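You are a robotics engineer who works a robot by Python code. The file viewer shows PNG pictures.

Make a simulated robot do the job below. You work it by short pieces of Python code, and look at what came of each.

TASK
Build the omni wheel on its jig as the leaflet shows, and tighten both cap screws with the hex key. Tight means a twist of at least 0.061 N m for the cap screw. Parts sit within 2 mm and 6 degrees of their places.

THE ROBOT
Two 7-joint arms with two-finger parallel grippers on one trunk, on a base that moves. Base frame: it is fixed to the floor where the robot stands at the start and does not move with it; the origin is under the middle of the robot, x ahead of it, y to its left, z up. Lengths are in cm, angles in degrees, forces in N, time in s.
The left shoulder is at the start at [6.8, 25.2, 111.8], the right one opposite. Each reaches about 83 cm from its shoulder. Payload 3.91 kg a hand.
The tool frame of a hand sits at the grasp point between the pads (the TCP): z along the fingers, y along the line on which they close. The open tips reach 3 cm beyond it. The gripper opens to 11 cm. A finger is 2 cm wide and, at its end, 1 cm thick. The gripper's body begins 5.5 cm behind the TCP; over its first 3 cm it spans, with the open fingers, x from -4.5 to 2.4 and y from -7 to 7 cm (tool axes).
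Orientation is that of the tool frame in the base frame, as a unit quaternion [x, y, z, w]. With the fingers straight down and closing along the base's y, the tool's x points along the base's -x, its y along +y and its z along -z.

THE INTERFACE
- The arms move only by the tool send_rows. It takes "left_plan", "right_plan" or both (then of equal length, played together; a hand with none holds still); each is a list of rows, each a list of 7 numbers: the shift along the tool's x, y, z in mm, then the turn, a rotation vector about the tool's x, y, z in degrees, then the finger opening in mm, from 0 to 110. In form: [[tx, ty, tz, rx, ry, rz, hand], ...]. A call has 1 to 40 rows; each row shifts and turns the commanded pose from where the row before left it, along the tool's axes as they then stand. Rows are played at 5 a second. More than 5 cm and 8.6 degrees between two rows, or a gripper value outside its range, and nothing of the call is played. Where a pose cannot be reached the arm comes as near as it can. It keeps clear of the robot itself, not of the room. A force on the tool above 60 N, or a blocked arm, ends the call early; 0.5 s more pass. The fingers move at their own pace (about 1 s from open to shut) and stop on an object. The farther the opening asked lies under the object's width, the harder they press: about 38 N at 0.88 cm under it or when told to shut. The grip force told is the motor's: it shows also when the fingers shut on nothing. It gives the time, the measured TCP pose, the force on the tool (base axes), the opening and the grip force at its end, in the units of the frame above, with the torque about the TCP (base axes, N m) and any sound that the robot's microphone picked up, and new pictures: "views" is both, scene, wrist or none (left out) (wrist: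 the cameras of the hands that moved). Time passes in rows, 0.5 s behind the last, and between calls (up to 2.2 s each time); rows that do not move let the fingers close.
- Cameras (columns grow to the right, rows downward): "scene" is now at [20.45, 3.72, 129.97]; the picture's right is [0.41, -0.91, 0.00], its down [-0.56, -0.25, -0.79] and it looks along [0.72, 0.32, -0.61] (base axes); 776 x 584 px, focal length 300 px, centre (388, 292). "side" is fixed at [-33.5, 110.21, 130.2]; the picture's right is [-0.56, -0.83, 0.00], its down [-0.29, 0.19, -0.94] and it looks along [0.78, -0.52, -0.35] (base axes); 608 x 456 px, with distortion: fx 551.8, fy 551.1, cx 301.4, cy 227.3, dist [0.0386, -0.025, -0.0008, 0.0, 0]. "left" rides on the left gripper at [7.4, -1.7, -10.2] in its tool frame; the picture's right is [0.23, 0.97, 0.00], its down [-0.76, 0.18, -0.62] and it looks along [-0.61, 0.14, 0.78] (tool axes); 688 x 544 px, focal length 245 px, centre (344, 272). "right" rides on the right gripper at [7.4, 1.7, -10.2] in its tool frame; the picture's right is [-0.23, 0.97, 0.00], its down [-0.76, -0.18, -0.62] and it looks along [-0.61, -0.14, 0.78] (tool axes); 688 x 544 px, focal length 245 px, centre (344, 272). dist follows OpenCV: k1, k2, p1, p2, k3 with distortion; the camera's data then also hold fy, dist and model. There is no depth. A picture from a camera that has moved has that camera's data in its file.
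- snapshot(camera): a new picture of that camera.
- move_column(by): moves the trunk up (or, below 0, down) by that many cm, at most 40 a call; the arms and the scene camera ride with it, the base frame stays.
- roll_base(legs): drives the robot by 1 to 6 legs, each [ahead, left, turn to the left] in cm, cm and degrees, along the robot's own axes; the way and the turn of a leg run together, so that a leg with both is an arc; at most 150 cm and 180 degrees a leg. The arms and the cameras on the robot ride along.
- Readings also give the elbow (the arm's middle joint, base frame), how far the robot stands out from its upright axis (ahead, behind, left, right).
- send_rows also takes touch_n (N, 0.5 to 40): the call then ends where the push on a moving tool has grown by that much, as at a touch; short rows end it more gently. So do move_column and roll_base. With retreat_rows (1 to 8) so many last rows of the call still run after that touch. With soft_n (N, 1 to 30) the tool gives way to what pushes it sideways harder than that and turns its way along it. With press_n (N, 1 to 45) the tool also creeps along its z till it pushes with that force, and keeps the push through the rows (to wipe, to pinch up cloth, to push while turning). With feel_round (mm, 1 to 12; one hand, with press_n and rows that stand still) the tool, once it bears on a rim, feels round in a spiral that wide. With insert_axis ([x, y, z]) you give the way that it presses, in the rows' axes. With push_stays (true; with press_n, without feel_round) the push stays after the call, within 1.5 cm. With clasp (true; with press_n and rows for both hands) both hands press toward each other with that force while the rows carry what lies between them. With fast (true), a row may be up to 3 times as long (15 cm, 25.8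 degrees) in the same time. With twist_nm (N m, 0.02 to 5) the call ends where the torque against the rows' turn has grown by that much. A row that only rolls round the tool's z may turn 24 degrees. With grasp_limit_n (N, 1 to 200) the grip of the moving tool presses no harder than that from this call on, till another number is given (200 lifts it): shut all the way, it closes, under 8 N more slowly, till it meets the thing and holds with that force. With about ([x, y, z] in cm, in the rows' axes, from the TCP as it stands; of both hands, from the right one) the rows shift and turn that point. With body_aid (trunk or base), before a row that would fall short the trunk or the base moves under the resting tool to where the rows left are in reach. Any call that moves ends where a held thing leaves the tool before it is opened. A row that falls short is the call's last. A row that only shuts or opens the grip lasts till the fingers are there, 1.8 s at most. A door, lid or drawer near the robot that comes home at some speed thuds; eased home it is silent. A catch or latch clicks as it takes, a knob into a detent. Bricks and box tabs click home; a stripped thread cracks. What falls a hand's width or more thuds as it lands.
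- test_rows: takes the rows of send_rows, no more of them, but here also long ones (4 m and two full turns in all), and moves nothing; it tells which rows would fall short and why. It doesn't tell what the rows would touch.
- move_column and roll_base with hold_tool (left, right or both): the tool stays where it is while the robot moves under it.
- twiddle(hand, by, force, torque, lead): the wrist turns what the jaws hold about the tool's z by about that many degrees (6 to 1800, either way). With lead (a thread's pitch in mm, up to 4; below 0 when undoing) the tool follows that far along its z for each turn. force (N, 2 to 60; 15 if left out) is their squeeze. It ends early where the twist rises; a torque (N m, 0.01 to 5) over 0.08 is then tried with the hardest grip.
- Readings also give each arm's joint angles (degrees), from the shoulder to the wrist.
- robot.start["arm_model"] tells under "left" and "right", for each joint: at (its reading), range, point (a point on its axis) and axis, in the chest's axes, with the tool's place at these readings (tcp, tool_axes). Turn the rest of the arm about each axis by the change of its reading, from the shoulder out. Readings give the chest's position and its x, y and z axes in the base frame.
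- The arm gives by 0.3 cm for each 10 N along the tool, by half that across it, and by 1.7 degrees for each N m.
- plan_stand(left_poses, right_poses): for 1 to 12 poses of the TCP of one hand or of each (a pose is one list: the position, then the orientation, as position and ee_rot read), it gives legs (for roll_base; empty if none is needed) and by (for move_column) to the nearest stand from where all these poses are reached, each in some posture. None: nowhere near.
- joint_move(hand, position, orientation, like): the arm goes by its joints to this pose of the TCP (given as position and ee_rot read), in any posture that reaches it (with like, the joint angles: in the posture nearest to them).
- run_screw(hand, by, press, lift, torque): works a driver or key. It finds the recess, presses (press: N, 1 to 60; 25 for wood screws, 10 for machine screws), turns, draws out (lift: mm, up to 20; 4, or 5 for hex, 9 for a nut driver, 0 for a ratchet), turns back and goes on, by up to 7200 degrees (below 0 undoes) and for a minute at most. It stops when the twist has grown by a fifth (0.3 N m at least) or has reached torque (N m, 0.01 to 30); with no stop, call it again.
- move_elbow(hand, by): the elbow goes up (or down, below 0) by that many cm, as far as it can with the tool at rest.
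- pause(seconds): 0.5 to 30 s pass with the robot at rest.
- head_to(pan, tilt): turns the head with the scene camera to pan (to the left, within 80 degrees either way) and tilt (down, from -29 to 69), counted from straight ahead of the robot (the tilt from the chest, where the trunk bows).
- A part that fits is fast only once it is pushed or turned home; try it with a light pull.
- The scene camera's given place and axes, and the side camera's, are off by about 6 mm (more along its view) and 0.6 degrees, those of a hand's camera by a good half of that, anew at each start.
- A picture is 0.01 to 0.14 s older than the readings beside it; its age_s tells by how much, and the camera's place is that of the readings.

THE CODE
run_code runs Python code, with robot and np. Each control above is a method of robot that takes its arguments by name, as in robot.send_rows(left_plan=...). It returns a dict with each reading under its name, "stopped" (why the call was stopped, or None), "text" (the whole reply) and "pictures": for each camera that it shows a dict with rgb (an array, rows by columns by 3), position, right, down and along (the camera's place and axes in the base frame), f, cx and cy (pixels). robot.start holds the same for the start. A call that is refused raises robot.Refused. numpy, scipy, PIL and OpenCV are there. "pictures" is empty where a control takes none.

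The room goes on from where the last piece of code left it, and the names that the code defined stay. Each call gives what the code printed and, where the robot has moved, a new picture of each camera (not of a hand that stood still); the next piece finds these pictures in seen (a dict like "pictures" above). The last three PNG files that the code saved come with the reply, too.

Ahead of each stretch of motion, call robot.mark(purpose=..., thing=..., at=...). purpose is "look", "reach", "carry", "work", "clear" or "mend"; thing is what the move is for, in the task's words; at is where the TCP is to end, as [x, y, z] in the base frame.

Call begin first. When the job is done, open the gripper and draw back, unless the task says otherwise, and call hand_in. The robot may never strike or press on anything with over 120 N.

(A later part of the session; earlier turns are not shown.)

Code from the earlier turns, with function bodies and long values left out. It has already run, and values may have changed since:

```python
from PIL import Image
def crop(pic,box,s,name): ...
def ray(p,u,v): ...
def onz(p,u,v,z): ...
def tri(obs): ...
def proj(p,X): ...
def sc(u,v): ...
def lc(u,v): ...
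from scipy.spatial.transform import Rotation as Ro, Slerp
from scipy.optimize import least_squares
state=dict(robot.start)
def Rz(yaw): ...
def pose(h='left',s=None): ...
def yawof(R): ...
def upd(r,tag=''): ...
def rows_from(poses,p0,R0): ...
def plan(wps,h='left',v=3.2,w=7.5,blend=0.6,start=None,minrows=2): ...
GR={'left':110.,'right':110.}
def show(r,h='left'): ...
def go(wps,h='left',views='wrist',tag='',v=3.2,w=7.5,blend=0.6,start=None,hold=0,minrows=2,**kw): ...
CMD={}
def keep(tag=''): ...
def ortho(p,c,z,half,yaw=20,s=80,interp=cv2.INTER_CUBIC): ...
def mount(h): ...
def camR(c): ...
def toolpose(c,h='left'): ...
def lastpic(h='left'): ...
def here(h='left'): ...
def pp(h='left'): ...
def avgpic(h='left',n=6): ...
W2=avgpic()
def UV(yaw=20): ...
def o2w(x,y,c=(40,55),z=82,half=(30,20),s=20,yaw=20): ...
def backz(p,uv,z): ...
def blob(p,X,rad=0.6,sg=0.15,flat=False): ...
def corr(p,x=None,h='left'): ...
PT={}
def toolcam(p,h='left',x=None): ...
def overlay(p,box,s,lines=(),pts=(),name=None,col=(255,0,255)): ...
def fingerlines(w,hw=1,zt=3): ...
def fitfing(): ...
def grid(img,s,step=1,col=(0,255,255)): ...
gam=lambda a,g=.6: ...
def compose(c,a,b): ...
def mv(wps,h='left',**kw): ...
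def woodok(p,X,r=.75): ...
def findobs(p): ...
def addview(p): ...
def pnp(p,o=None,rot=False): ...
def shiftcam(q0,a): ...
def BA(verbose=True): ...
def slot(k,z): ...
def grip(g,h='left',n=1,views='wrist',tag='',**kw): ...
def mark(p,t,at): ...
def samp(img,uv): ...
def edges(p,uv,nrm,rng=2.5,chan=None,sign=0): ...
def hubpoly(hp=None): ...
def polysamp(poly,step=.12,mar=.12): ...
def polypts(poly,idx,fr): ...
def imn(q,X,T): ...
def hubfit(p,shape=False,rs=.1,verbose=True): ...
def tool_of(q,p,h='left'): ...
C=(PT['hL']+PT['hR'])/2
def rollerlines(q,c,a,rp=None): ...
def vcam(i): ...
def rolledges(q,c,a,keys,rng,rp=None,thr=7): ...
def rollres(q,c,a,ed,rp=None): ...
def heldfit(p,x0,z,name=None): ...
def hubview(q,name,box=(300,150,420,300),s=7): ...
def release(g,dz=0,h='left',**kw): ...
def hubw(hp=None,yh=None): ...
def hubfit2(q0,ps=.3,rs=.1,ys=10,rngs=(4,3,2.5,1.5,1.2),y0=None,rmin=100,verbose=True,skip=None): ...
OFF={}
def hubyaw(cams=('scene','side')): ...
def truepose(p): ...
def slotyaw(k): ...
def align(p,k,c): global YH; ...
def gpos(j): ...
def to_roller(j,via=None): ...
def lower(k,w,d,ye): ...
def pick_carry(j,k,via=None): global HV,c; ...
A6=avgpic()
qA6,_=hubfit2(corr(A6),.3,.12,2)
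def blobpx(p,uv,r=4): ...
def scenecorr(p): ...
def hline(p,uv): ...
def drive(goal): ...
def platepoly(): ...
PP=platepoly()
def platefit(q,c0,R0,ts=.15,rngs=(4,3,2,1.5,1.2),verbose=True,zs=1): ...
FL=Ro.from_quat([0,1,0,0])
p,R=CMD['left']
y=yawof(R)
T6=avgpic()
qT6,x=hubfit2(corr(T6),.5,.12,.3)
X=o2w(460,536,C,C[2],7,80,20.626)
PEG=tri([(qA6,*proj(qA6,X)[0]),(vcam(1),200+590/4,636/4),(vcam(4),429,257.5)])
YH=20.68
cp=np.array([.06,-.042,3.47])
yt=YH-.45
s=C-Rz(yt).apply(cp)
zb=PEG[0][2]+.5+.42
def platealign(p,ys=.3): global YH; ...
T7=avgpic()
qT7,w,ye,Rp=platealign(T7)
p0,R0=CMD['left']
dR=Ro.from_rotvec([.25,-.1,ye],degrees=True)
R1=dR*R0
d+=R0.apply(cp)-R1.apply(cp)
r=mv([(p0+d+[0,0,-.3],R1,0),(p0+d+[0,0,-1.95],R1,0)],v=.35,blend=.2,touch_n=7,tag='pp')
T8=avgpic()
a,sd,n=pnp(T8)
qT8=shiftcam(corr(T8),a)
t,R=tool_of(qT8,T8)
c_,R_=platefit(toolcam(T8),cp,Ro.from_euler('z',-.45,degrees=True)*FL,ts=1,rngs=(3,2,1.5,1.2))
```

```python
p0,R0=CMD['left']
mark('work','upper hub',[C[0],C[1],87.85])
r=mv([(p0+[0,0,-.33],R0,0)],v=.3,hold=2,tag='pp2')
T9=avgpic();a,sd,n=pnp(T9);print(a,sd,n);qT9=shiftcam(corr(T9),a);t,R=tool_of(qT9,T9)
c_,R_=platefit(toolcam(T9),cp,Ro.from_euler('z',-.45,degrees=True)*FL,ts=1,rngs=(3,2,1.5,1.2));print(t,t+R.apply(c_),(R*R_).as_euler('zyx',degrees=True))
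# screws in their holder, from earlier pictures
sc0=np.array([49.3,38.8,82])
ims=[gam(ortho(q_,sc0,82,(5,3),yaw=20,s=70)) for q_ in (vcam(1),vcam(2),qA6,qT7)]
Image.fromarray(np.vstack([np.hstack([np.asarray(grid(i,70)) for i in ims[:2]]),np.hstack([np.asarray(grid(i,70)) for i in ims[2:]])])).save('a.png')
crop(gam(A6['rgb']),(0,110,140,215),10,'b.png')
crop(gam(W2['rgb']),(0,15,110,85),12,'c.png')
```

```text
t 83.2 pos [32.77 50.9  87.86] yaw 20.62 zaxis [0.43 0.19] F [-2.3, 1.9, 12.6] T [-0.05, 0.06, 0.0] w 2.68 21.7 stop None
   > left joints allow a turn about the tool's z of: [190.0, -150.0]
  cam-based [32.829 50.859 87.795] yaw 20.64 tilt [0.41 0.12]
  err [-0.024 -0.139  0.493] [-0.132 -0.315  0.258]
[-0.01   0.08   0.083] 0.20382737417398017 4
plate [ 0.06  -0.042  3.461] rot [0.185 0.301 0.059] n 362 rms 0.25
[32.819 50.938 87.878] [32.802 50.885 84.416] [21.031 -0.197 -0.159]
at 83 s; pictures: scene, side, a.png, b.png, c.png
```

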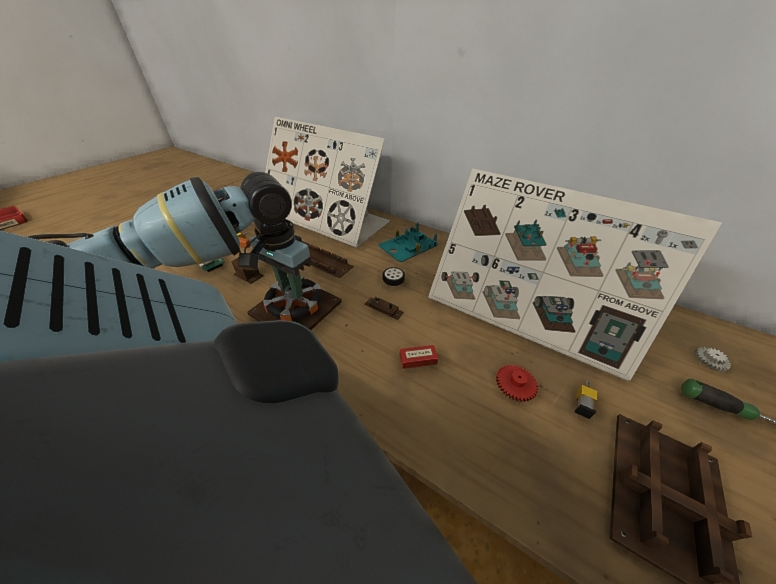

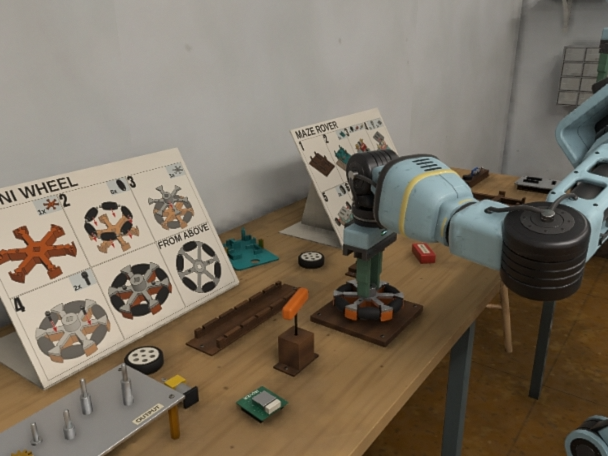

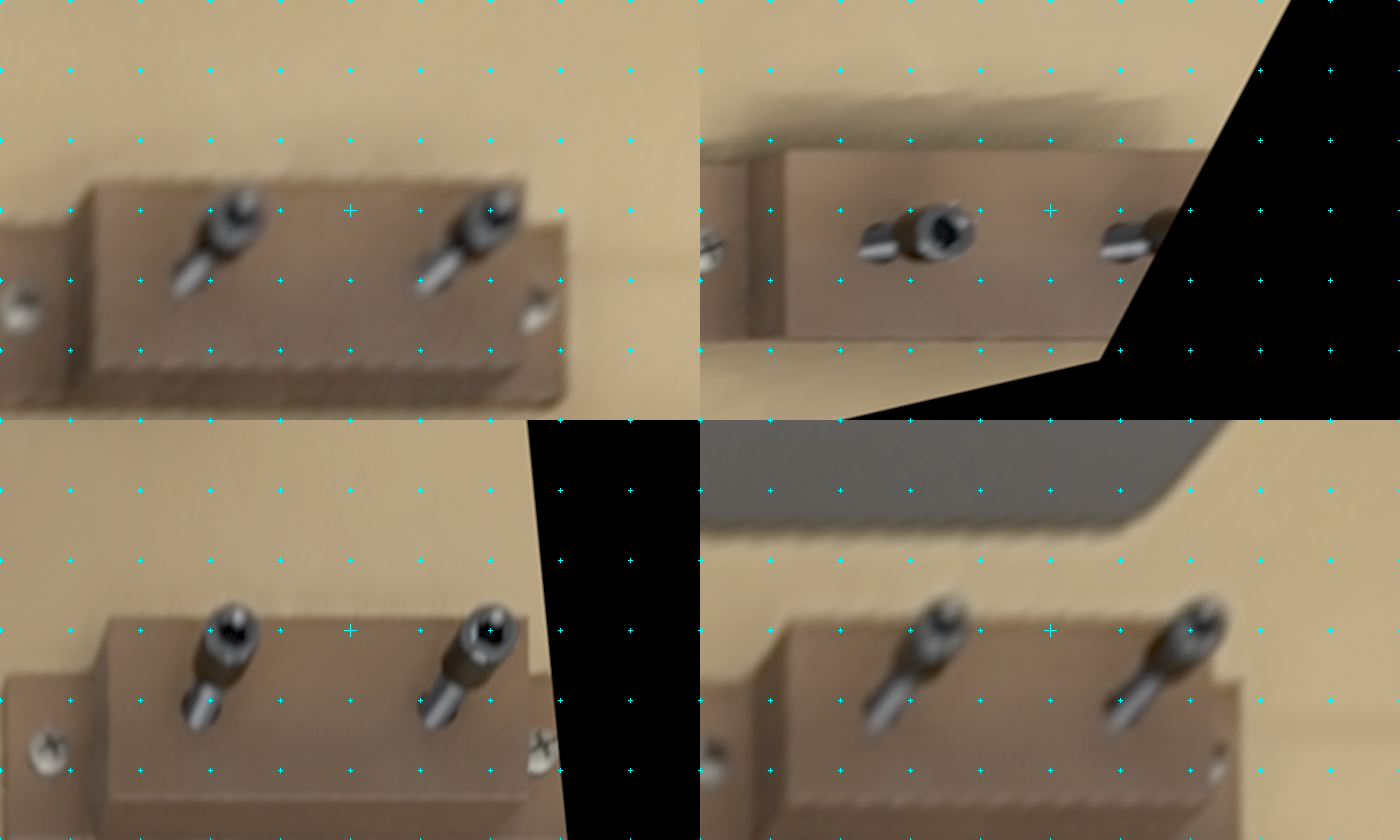

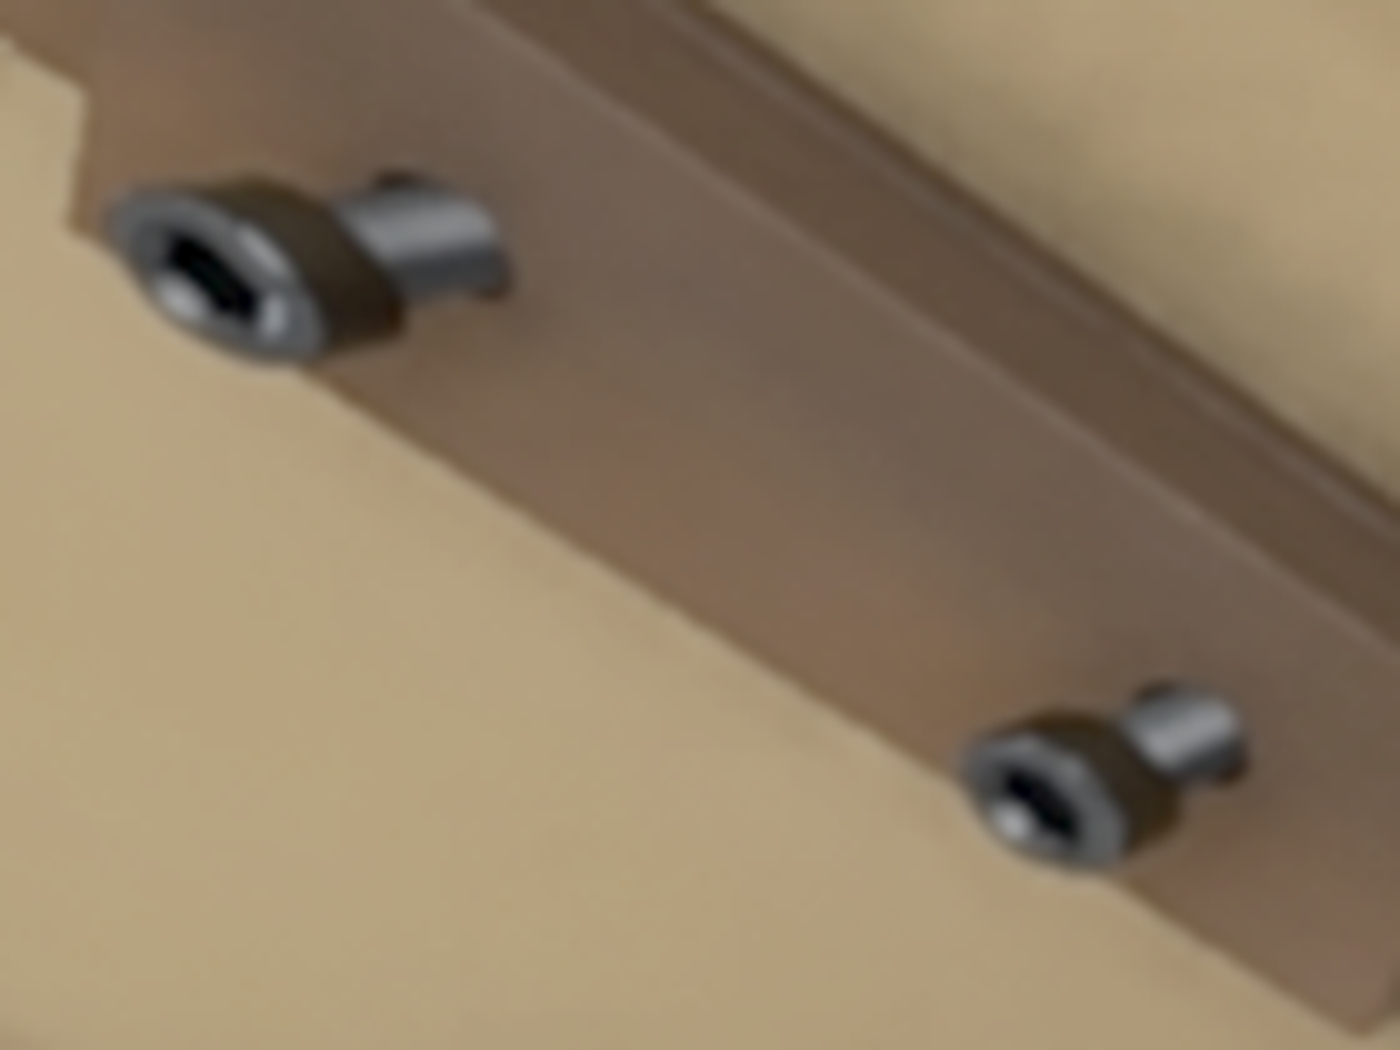

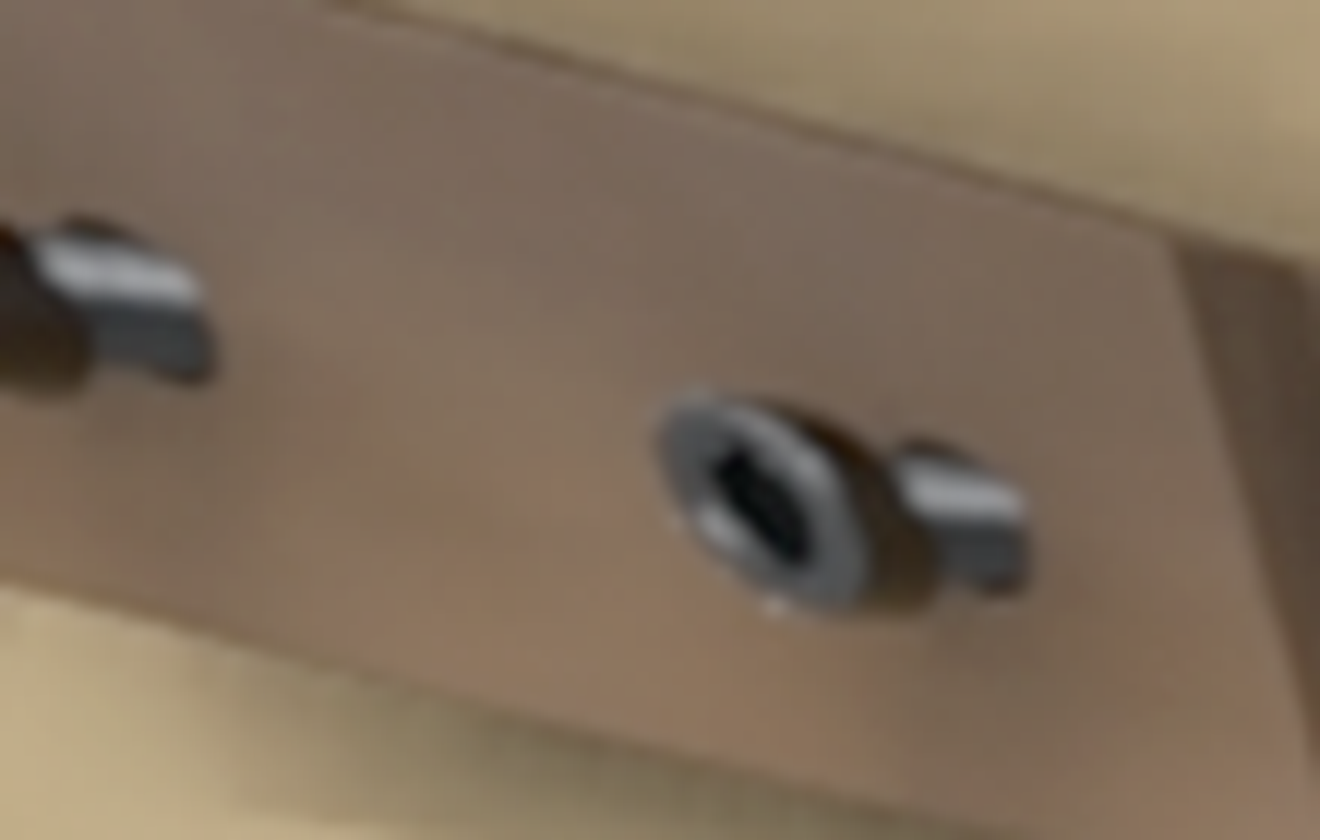

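```python
cams=[vcam(1),vcam(2),qA6,qT7];offs=[(0,0),(700,0),(0,420),(700,420)]
def oo(i,x,y): return (cams[i],*proj(cams[i],o2w(x-offs[i][0],y-offs[i][1],sc0,82,(5,3),70,20))[0])
S1=tri([oo(0,241,210),oo(1,948,231),oo(2,235,630),oo(3,945,620)]);S2_=tri([oo(0,497,210),oo(2,493,630),oo(3,1204,620)]);print(S1,S2_)
B1=tri([oo(0,190,280),oo(1,879,243),oo(2,202,710),oo(3,883,713)]);B2=tri([oo(0,434,279),oo(1,1121,243),oo(2,439,708),oo(3,1123,713)]);print(B1,B2)
print('block corner',tri([oo(0,95,366),oo(1,786,338),oo(2,108,798)]))
print('head underside',tri([oo(1,922,234),oo(2,222,662)]))
```

```text
(array([48.346, 40.401, 82.431]), [0.03769592064076695, 0.018001580133209547, 0.05346675502134596, 0.03196789949156512]) (array([49.718, 36.975, 82.305]), [0.014145624349087216, 0.045320846795722784, 0.03308326045203678])
(array([48.344, 40.331, 81.139]), [0.04735270041369268, 0.022638398894346656, 0.01896738771996737, 0.03390455202401005]) (array([49.571, 36.956, 81.159]), [0.04930832762945635, 0.021022367297966683, 0.027844314277014826, 0.019850149049702955])
block corner (array([46.523, 41.231, 81.238]), [0.01035800704245018, 0.009243797708962612, 0.014398725925772096])
head underside (array([48.379, 40.344, 81.893]), [0.0210773413618499, 0.02107734136183508])
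at 83 s; pictures: none, as the robot has not moved
```

```python
mark('clear','upper hub',[C[0],C[1],91])
p,R=CMD['left'];R1=Rz(yawof(R))
rows=rows_from([(p+[0,0,.42],R1,0),(p+[0,0,.42],R1,38)],p,R);CMD['left']=(p+[0,0,.42],R1)
r=upd(robot.send_rows(left_plan=rows,views='wrist'),'rel');GR['left']=38;show(r);assert state['left_grip_width']>3.3
T10=avgpic()
SC=[np.array([48.35,40.36,82.35]),np.array([49.63,36.96,82.35])]
p,R=CMD['left'];YS=110.7
mark('reach','cap screw 1',[*SC[0][:2],84.6])
r=mv([([p[0],p[1],91],yawof(R),38),([*SC[0][:2]-[1,-.7],89],YS-5,20),([*SC[0][:2],86.6],YS,20)],tag='s1h',blend=.45)
Z1=avgpic();print(findobs(Z1))
grid(gam(ortho(corr(Z1),sc0,82.35,(5,3),yaw=20,s=140)),140).save('a.png')
crop(gam(Z1['rgb']),(300,130,400,260),9,'b.png')
```

```text
t 84.2 pos [32.75 51.03 87.66] yaw 20.51 zaxis [ 0.13 -0.09] F [-0.1, -0.9, 0.8] T [0.0, 0.02, -0.01] w 3.77 0.1 stop None
   > left joints allow a turn about the tool's z of: [190.0, -150.0]
t 87.8 pos [48.21 40.38 86.74] yaw 110.52 zaxis [ 0.19 -0.13] F [-0.9, 1.0, -0.3] T [0.0, -0.02, 0.01] w 1.88 0.0 stop None
   > left joints allow a turn about the tool's z of: [300.0, -40.0]
  cam-based [48.341 40.309 86.728] yaw 110.62 tilt [ 0.26 -0.21]
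  err [-0.009 -0.051  0.128] [-0.212 -0.259 -0.078]
{'k10': array([ 78.337, 116.272]), 'k5': array([441.867, 256.476]), 'k6': array([543.171, 182.617]), 'w1': array([195.265, 227.819]), 'w2': array([196.831, 209.712]), 'w3': array([176.316, 191.908]), 'w4': array([154.379, 194.254]), 'w5': array([155.02 , 213.862]), 'w6': array([175.3  , 229.737])}
at 88 s; pictures: scene, left, side, a.png, b.png
```

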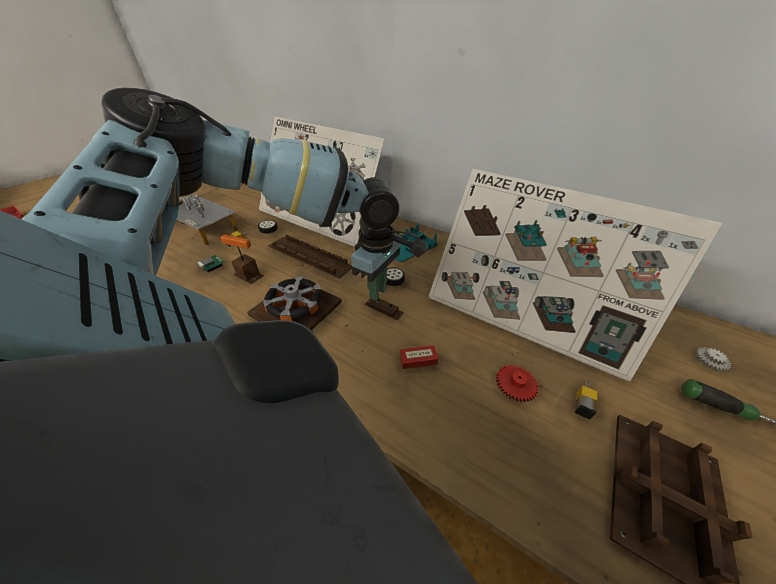

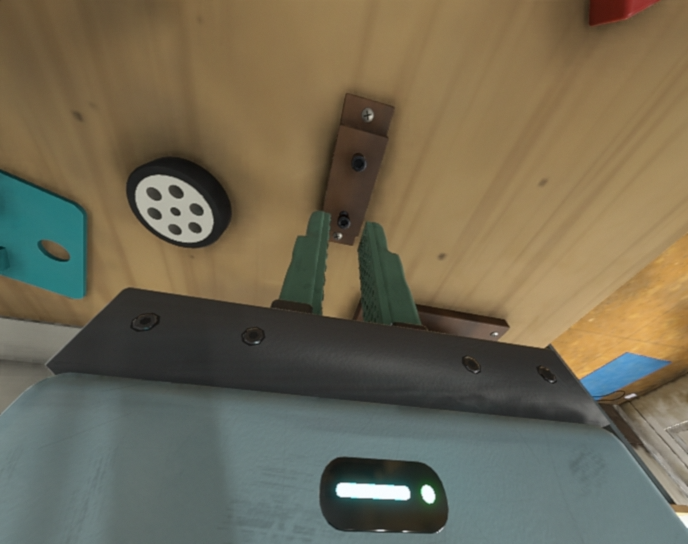

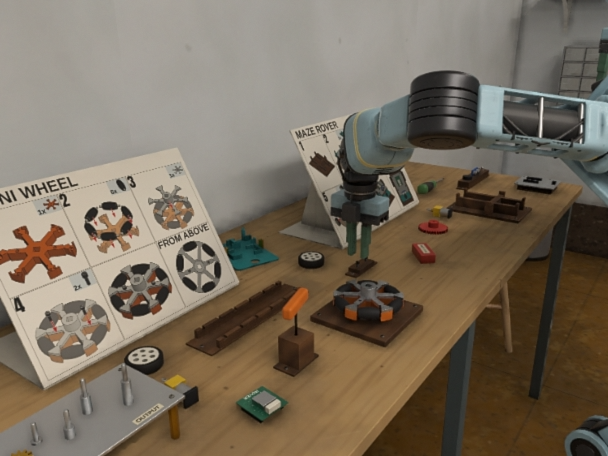

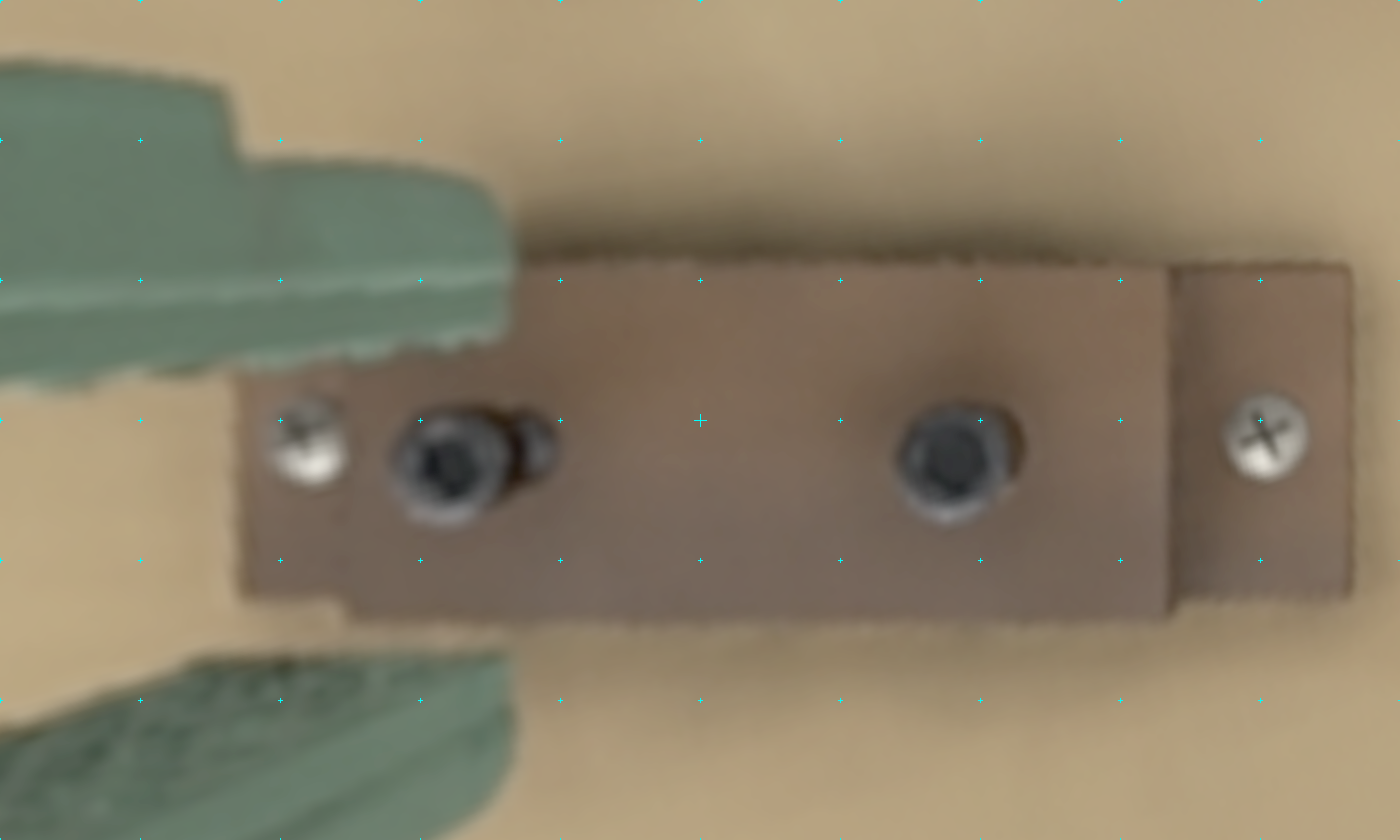

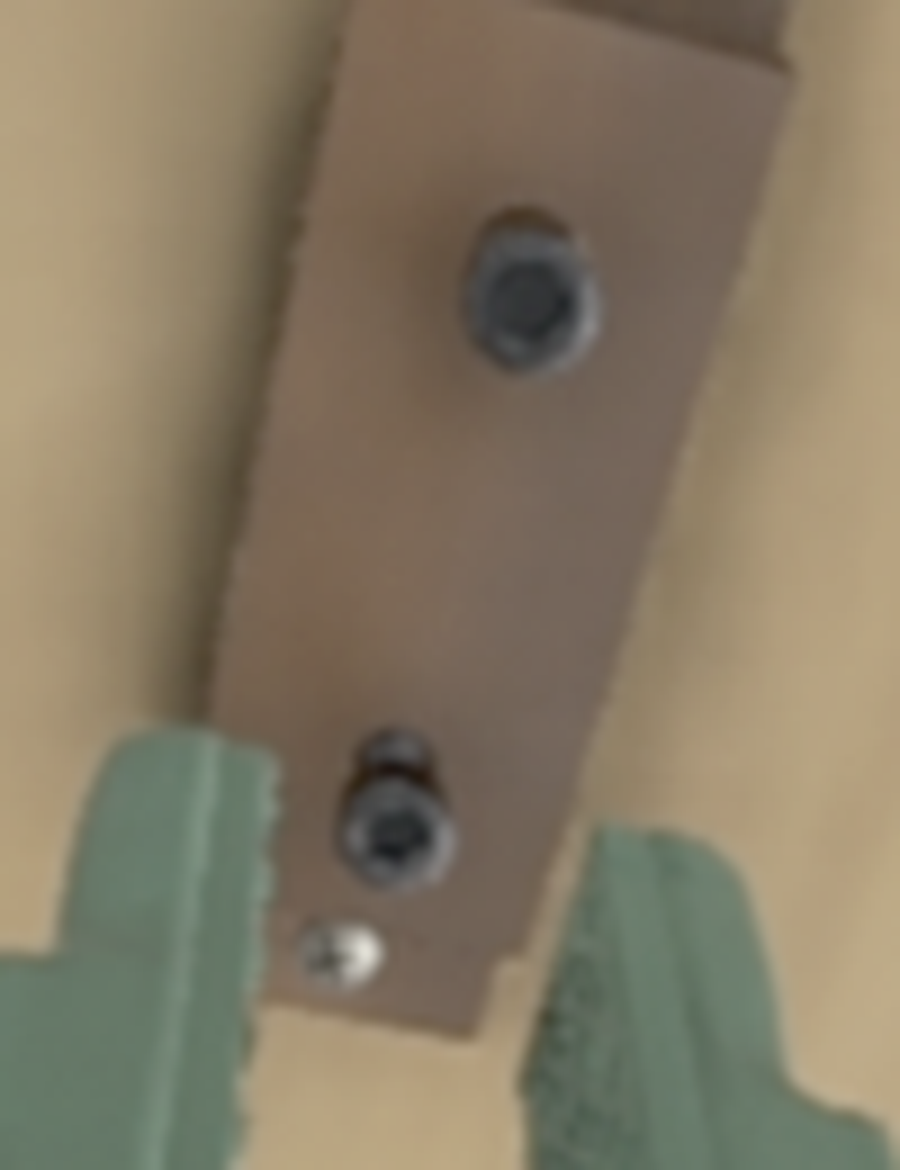

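```python
def loc(p):
    o=findobs(p);q0=corr(p)
    s=least_squares(lambda a:np.r_[np.concatenate([proj(shiftcam(q0,a),PT[n])[0]-uv for n,uv in o.items()])/.12,a[:3]/.15,a[3:]/.1],np.zeros(6),loss='soft_l1',f_scale=3)
    print('loc',s.x,len(o),'rms %.2f'%(s.fun[:-6].std()*.12));return shiftcam(q0,s.x)
qZ1=loc(Z1);print(tool_of(qZ1,Z1)[0]-CMD['left'][0])
def cyl(q,c,a,r,s0,s1,n=5):
    e1=np.cross(a,[1,0,0]);e1/=np.linalg.norm(e1);e2=np.cross(a,e1);w=c-q['position'];A,B=w@e1,w@e2;M=np.hypot(A,B);f0=np.arctan2(B,A)
    ring=lambda s,f:c+np.outer(s+0*f,a)+r*(np.outer(np.cos(f),e1)+np.outer(np.sin(f),e2))
    s=np.linspace(s0,s1,n);return ring,f0,[ring(s,f0+sg*np.arccos(-r/M)+0*s) for sg in(1,-1)]
SP=np.array([.42,.5,.21])
def screwlines(q,c,a,sp=None,L=None):
    rh,hh,rs=SP if sp is None else sp
    ring,f0,sd=cyl(q,c,a,rh,0,hh);f=np.linspace(-1.5,1.5,15)
    out={'top':ring(0,f0+f),'h1':sd[0],'h2':sd[1],'b1':ring(hh,f0+np.linspace(1.6,2.4,5)),'b2':ring(hh,f0-np.linspace(1.6,2.4,5))}
    ring,f0,sd=cyl(q,c,a,rs,1.0,L or 1.2);out['s1'],out['s2']=sd
    if L: out['tip']=ring(L,f0+np.pi+f)
    return out
def getedges(q,ls,rng,thr=6):
    out={}
    for k,X in ls.items():
        T=np.gradient(X,axis=0);uv,n=imn(q,X,T/np.linalg.norm(T,axis=1)[:,None]);e,g,ci,co=edges(q,uv,n,rng);out[k]=(e,n,g>thr)
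    return out
def edres(q,ls,ed): return np.concatenate([(((proj(q,ls[k])-e)*n).sum(1))[ok] for k,(e,n,ok) in ed.items()])
nrm=lambda v:np.array(v,float)/np.linalg.norm(v)
use=[(vcam(2),0),(qA6,0),(qA6,1),(qT7,0),(qT7,1),(qZ1,0),(qZ1,1)]
def mk(x,i,j): return screwlines(use[i][0],np.r_[x[4*j:4*j+2],x[8]],nrm(np.r_[x[4*j+2:4*j+4],-1]),x[9:12])
x=np.r_[SC[0][:2],0,0,SC[1][:2],0,0,82.4,SP]
for rng in(2,1.5,1.2,1):
    eds=[getedges(q_,{k:v for k,v in mk(x,i,j).items() if not(i==6 and k[0]=='s')},rng) for i,(q_,j) in enumerate(use)]
    s=least_squares(lambda x:np.concatenate([edres(q_,mk(x,i,j),eds[i]) for i,(q_,j) in enumerate(use)]),x,loss='soft_l1',f_scale=.3);x=s.x
print(x,s.fun.std())
ims=[]
for i,(q_,j) in enumerate(use):
    u,v=proj(q_,np.r_[x[4*j:4*j+2],81.9])[0].astype(int);p=dict(q_);p['rgb']=gam(q_['rgb']);ims.append(np.asarray(overlay(p,(u-22,v-22,u+22,v+22),8,mk(x,i,j).values())))
Image.fromarray(np.vstack([np.hstack(ims[:4]),np.hstack(ims[4:]+[ims[0]*0])])).save('a.png')
XS=x
```

```text
loc [-0.108  0.017  0.02   0.018 -0.038 -0.003] 9 rms 0.14
[-0.111 -0.031  0.147]
[48.32  40.365  0.051  0.058 49.588 36.996 -0.036  0.062 82.357  0.392  0.421  0.231] 0.37615130199631824
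at 88 s; pictures: a.png
```

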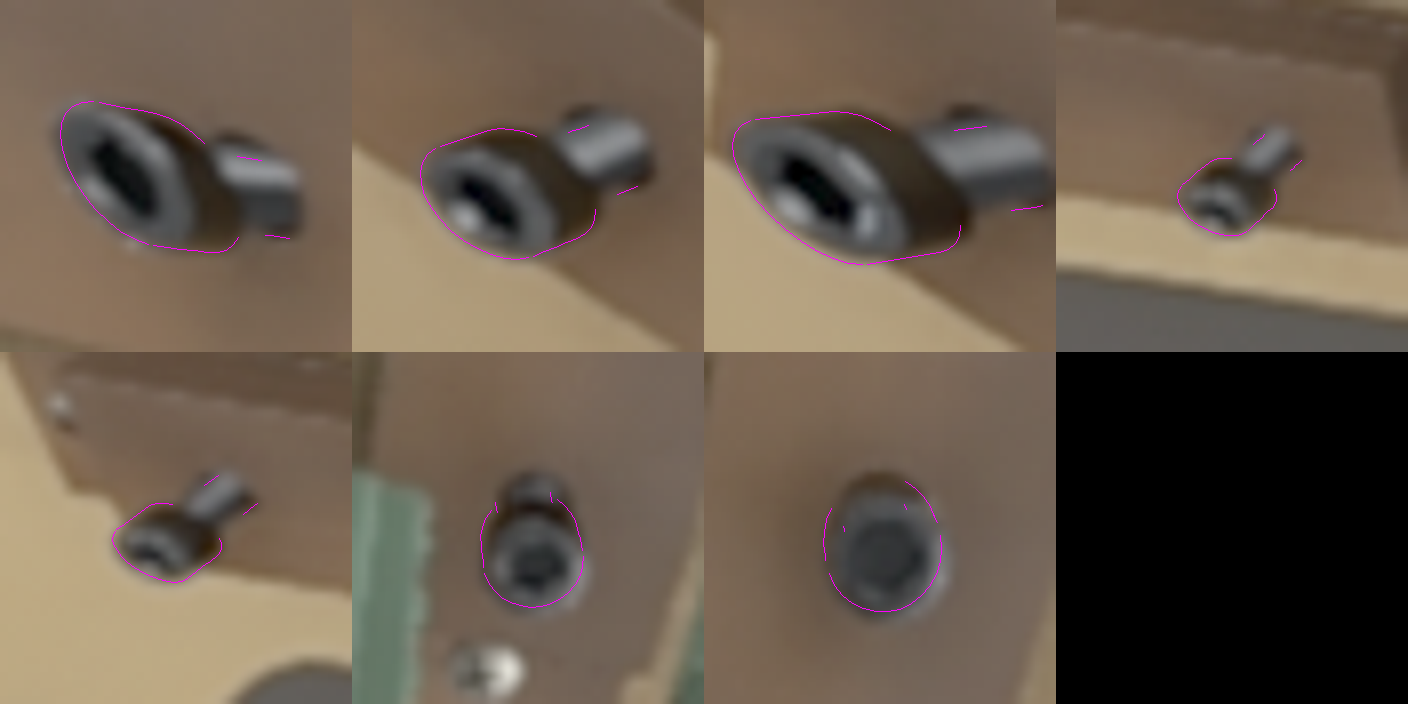

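```python
SC=[np.array([48.33,40.37,82.36]),np.array([49.57,36.99,82.36])];SP=np.array([.41,.44,.21])
def headfit(q,c0,name=None,show_=False):
    x=np.array(c0[:2],float);a=np.array([0,0,-1.]) if q['position'][2]>50 else np.array([0,0,1.])
    for rng in(2.5,1.5,1.2):
        mk=lambda x:{k:v for k,v in screwlines(q,np.r_[x,c0[2]],a).items() if k[0]!='s'}
        ed=getedges(q,mk(x),rng);x=least_squares(lambda x:edres(q,mk(x),ed),x,loss='soft_l1',f_scale=.6).x
    return np.r_[x,c0[2]]
def screw_down(j,q,p):
    t,R=tool_of(q,p);tgt=SC[j]-R.apply([0,-.045,0]);tgt[2]=84.70;d=tgt-t;print('move',d);assert np.hypot(*d[:2])<.4
    p0,R0=CMD['left'];return mv([(p0+d+[0,0,1.2],R0,16),(p0+d,R0,16)],v=1,blend=.3,tag='sg')
r=screw_down(0,qZ1,Z1)
Z2=avgpic(n=4);qZ2=loc(Z2);t,R=tool_of(qZ2,Z2);cs=R.inv().apply(SC[0]-t);print('head in tool',cs,headfit(toolcam(Z2),cs))
assert abs(cs[0])<.3 and abs(cs[1])<.17 and 2.15<cs[2]<2.55
grip(0,grasp_limit_n=15,tag='sc');Z3=avgpic(n=4)
def screwview(p,cs,a=(0,0,1),L=None,lines=True):
    q=toolcam(p);q['rgb']=gam(p['rgb']);return np.asarray(overlay(q,(325,200,370,255),10,screwlines(q,cs,nrm(a),L=L).values() if lines else ()))
Image.fromarray(np.hstack([screwview(Z2,cs),screwview(Z3,cs),screwview(Z3,cs,lines=False)])).save('a.png')
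```

```text
move [ 0.049  0.025 -2.047]
t 88.9 pos [48.28 40.35 84.72] yaw 110.52 zaxis [ 0.19 -0.13] F [-0.8, 0.0, 0.0] T [-0.04, 0.02, -0.03] w 1.59 0.0 stop None
   > left joints allow a turn about the tool's z of: [300.0, -40.0]
  cam-based [48.312 40.41  84.532] yaw 110.58 tilt [ 0.13 -0.16]
  err [-0.086  0.025 -0.021] [-0.163 -0.132 -0.118]
loc [-0.018  0.015  0.099  0.003 -0.064 -0.009] 9 rms 0.17
head in tool [0.053 0.003 2.267] [0.007 0.01  2.267]
t 89.9 pos [48.29 40.36 84.73] yaw 110.52 zaxis [ 0.19 -0.13] F [-0.4, -0.4, 0.7] T [0.0, -0.03, -0.02] w 0.72 27.4 stop None
   > left joints allow a turn about the tool's z of: [300.0, -40.0]
at 90 s; pictures: scene, left, side, a.png
```

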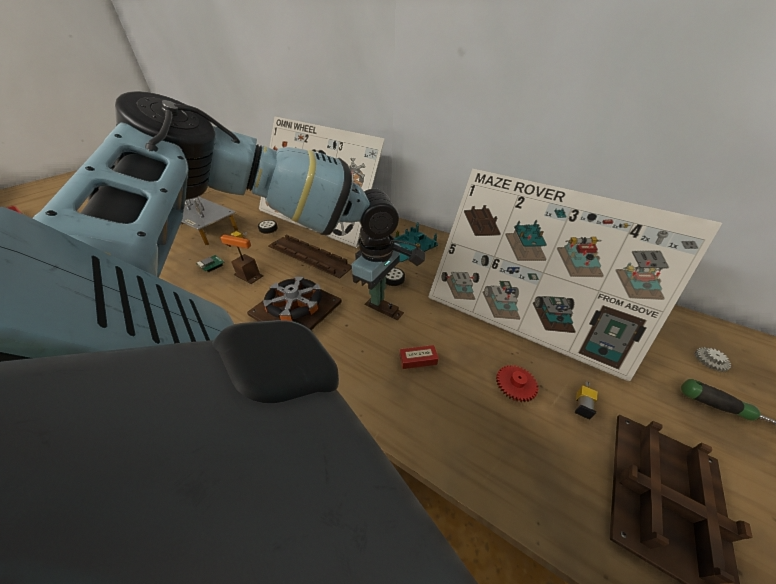

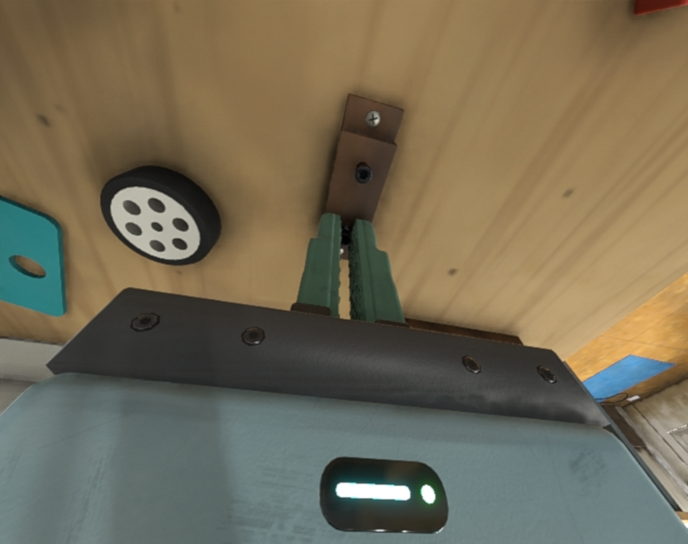

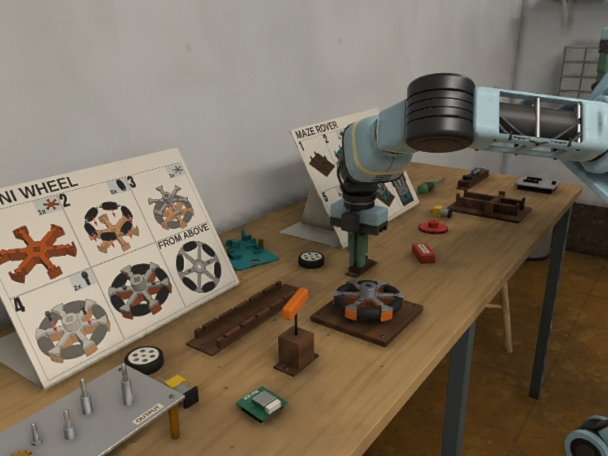

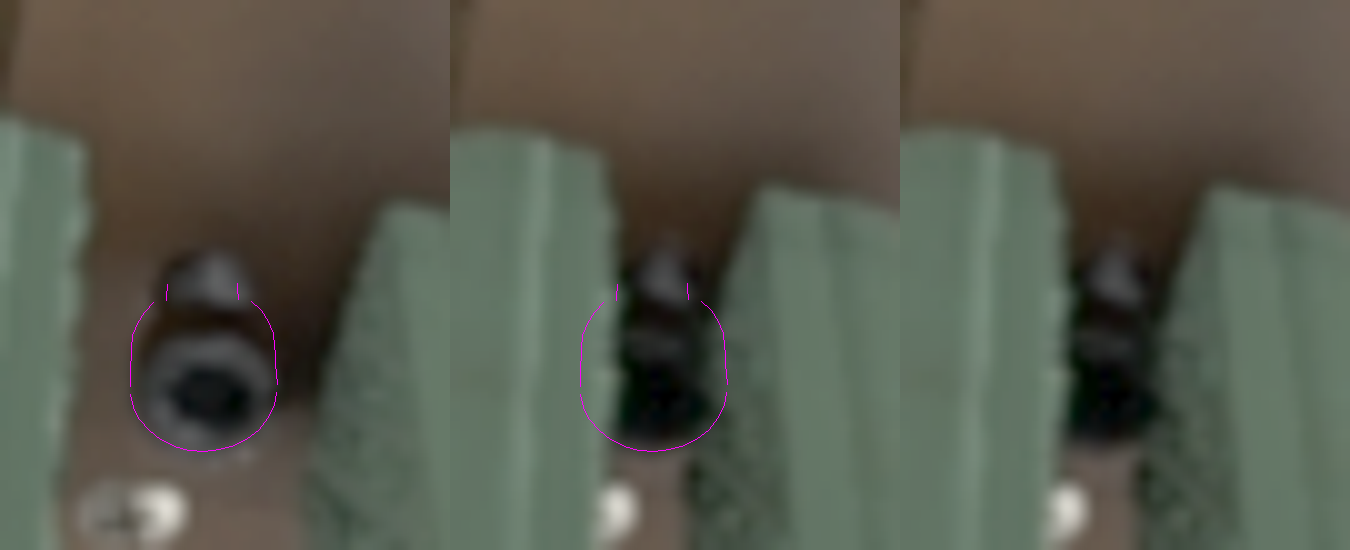

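```python
YH=21.0;ZP=84.41
def hole(s): return np.array([C[0],C[1],ZP])+3*s*UV(YH)[1]
mark('carry','cap screw 1',hole(1)+[0,0,3.4])
p,R=CMD['left']
r=mv([(p+[0,0,2.8],R,0),([46.3,42.1,91.5],R,0)],v=2,blend=.45,tag='sl')
Z4=avgpic(n=8)
Image.fromarray(np.hstack([screwview(Z4,cs,L=1.64),screwview(Z4,cs,L=2.04),screwview(Z4,cs,lines=False)])).save('a.png')
sd=avgpic('side',10);sn=avgpic('scene',10)
qZ4=loc(Z4);t,R=tool_of(qZ4,Z4);ims=[]
for q_ in (shiftcam(sd,OFF['side'][0]),scenecorr(sn)):
    u,v=proj(q_,t+R.apply([0,0,3]))[0].astype(int);q_['rgb']=gam(q_['rgb']);ims.append(np.asarray(overlay(q_,(u-18,v-18,u+18,v+18),18,[t+R.apply([[0,0,2.27],[0,0,4.3]])])))
Image.fromarray(np.hstack(ims)).save('b.png')
```

```text
t 91.4 pos [46.16 41.99 91.73] yaw 110.52 zaxis [ 0.19 -0.13] F [-0.6, 0.2, -0.4] T [-0.01, 0.0, -0.02] w 0.72 27.0 stop None
   > left joints allow a turn about the tool's z of: [300.0, -40.0]
  cam-based [46.13  41.927 91.653] yaw 110.60 tilt [ 0.18 -0.12]
  err [-0.17  -0.173  0.153] [-0.118 -0.184 -0.098]
loc [-0.017  0.093  0.01  -0.054 -0.128 -0.037] 9 rms 0.09
at 91 s; pictures: scene, left, side, a.png, b.png
```

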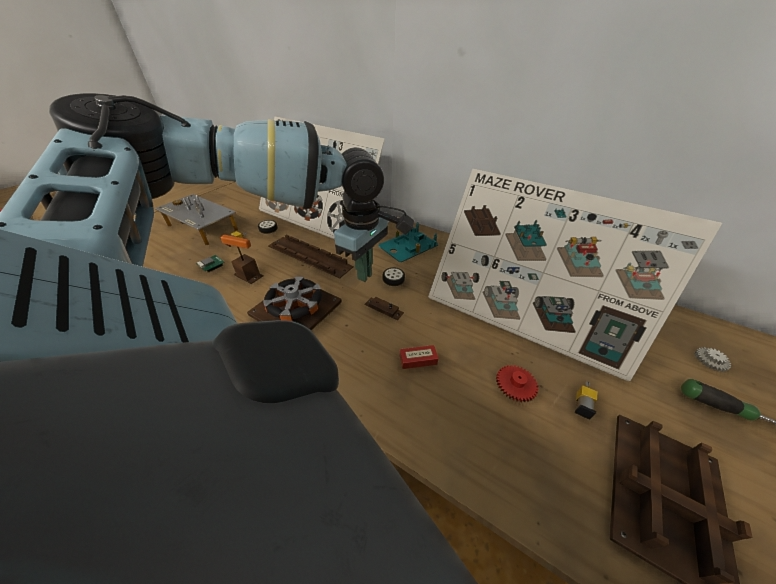

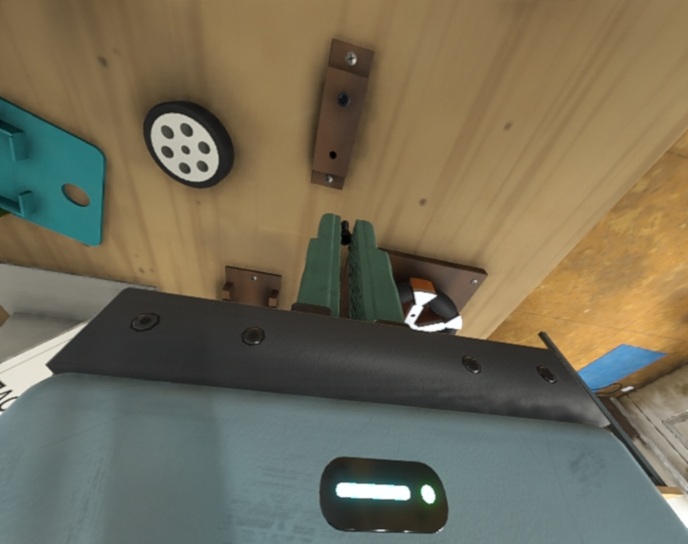

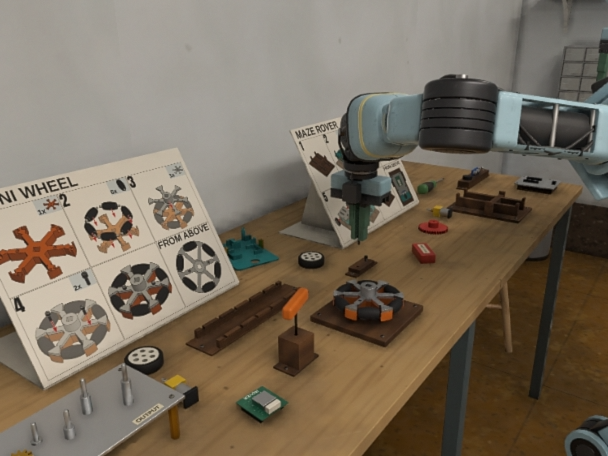

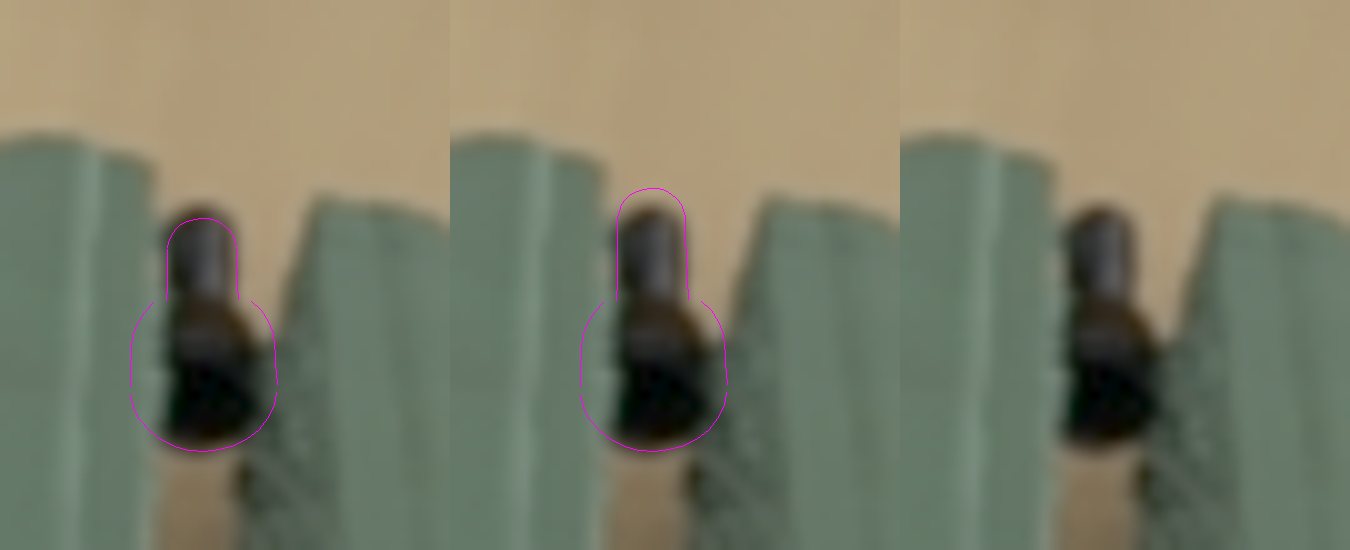

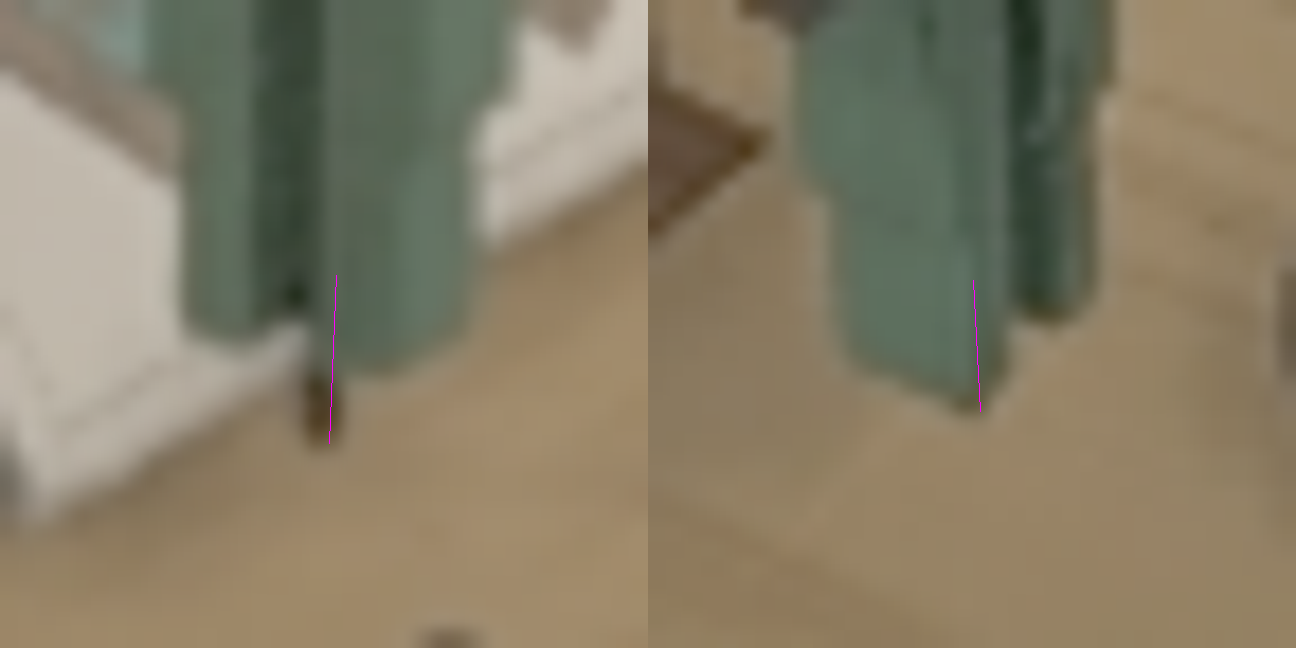

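```python
tip=np.array([.06,-.01,4.02])
p,R=CMD['left'];s=hole(1)-R.apply(tip)+[.1,.04,0]
r=mv([([s[0]+.3,s[1]-.3,92],R,0),(s+[0,0,1.8],R,0),(s+[0,0,.42],R,0)],v=2.5,blend=.4,tag='sh')
def holealign(p,sgn,tip,name='a.png'):
    global YH
    tc=toolcam(p);t,R=toolpose(p)
    c0=R.inv().apply(np.r_[C[:2],ZP]-t);R0=R.inv()*Ro.from_euler('z',YH,degrees=True)
    c_,R_=platefit(tc,c0,R0,ts=.12);YH=(R*R_).as_euler('zyx',degrees=True)[0]
    hl=c_+R_.apply([0,3*sgn,0]);d=R.apply(hl-tip)
    print('YH %.2f'%YH,'hole in tool',hl,'need world',d,'true-cmd',np.r_[C[:2],ZP]-R.apply(c_)-CMD['left'][0])
    a=np.linspace(0,6.3,30);circ=hl+R_.apply(np.c_[np.cos(a),np.sin(a),0*a]*.24)
    q=dict(tc);q['rgb']=gam(p['rgb'],.8)
    i1=overlay(q,(230,90,470,290),4,[c_+R_.apply(np.vstack([PP,PP[:1]]))]);i2=overlay(q,(325,200,365,250),16,[circ])
    Image.fromarray(np.hstack([i1,i2])).save(name);return d,hl
Z5=avgpic();d,hl=holealign(Z5,1,tip)
```

```text
t 94.1 pos [31.65 53.66 88.9 ] yaw 110.52 zaxis [ 0.19 -0.13] F [-0.1, -0.2, 0.3] T [0.01, 0.01, 0.01] w 0.72 27.2 stop None
   > left joints allow a turn about the tool's z of: [280.0, -60.0]
  cam-based [31.588 53.7   88.936] yaw 110.58 tilt [ 0.22 -0.16]
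  err [-0.208 -0.069  0.086] [-0.164 -0.22  -0.12 ]
plate [ 3.045 -0.113  4.444] rot [ 0.144 -0.025 -0.062] n 459 rms 0.23
YH 21.06 hole in tool [ 0.045 -0.088  4.431] need world [ 0.069  0.04  -0.411] true-cmd [-0.188 -0.07  -0.008]
at 94 s; pictures: scene, left, side, a.png
```

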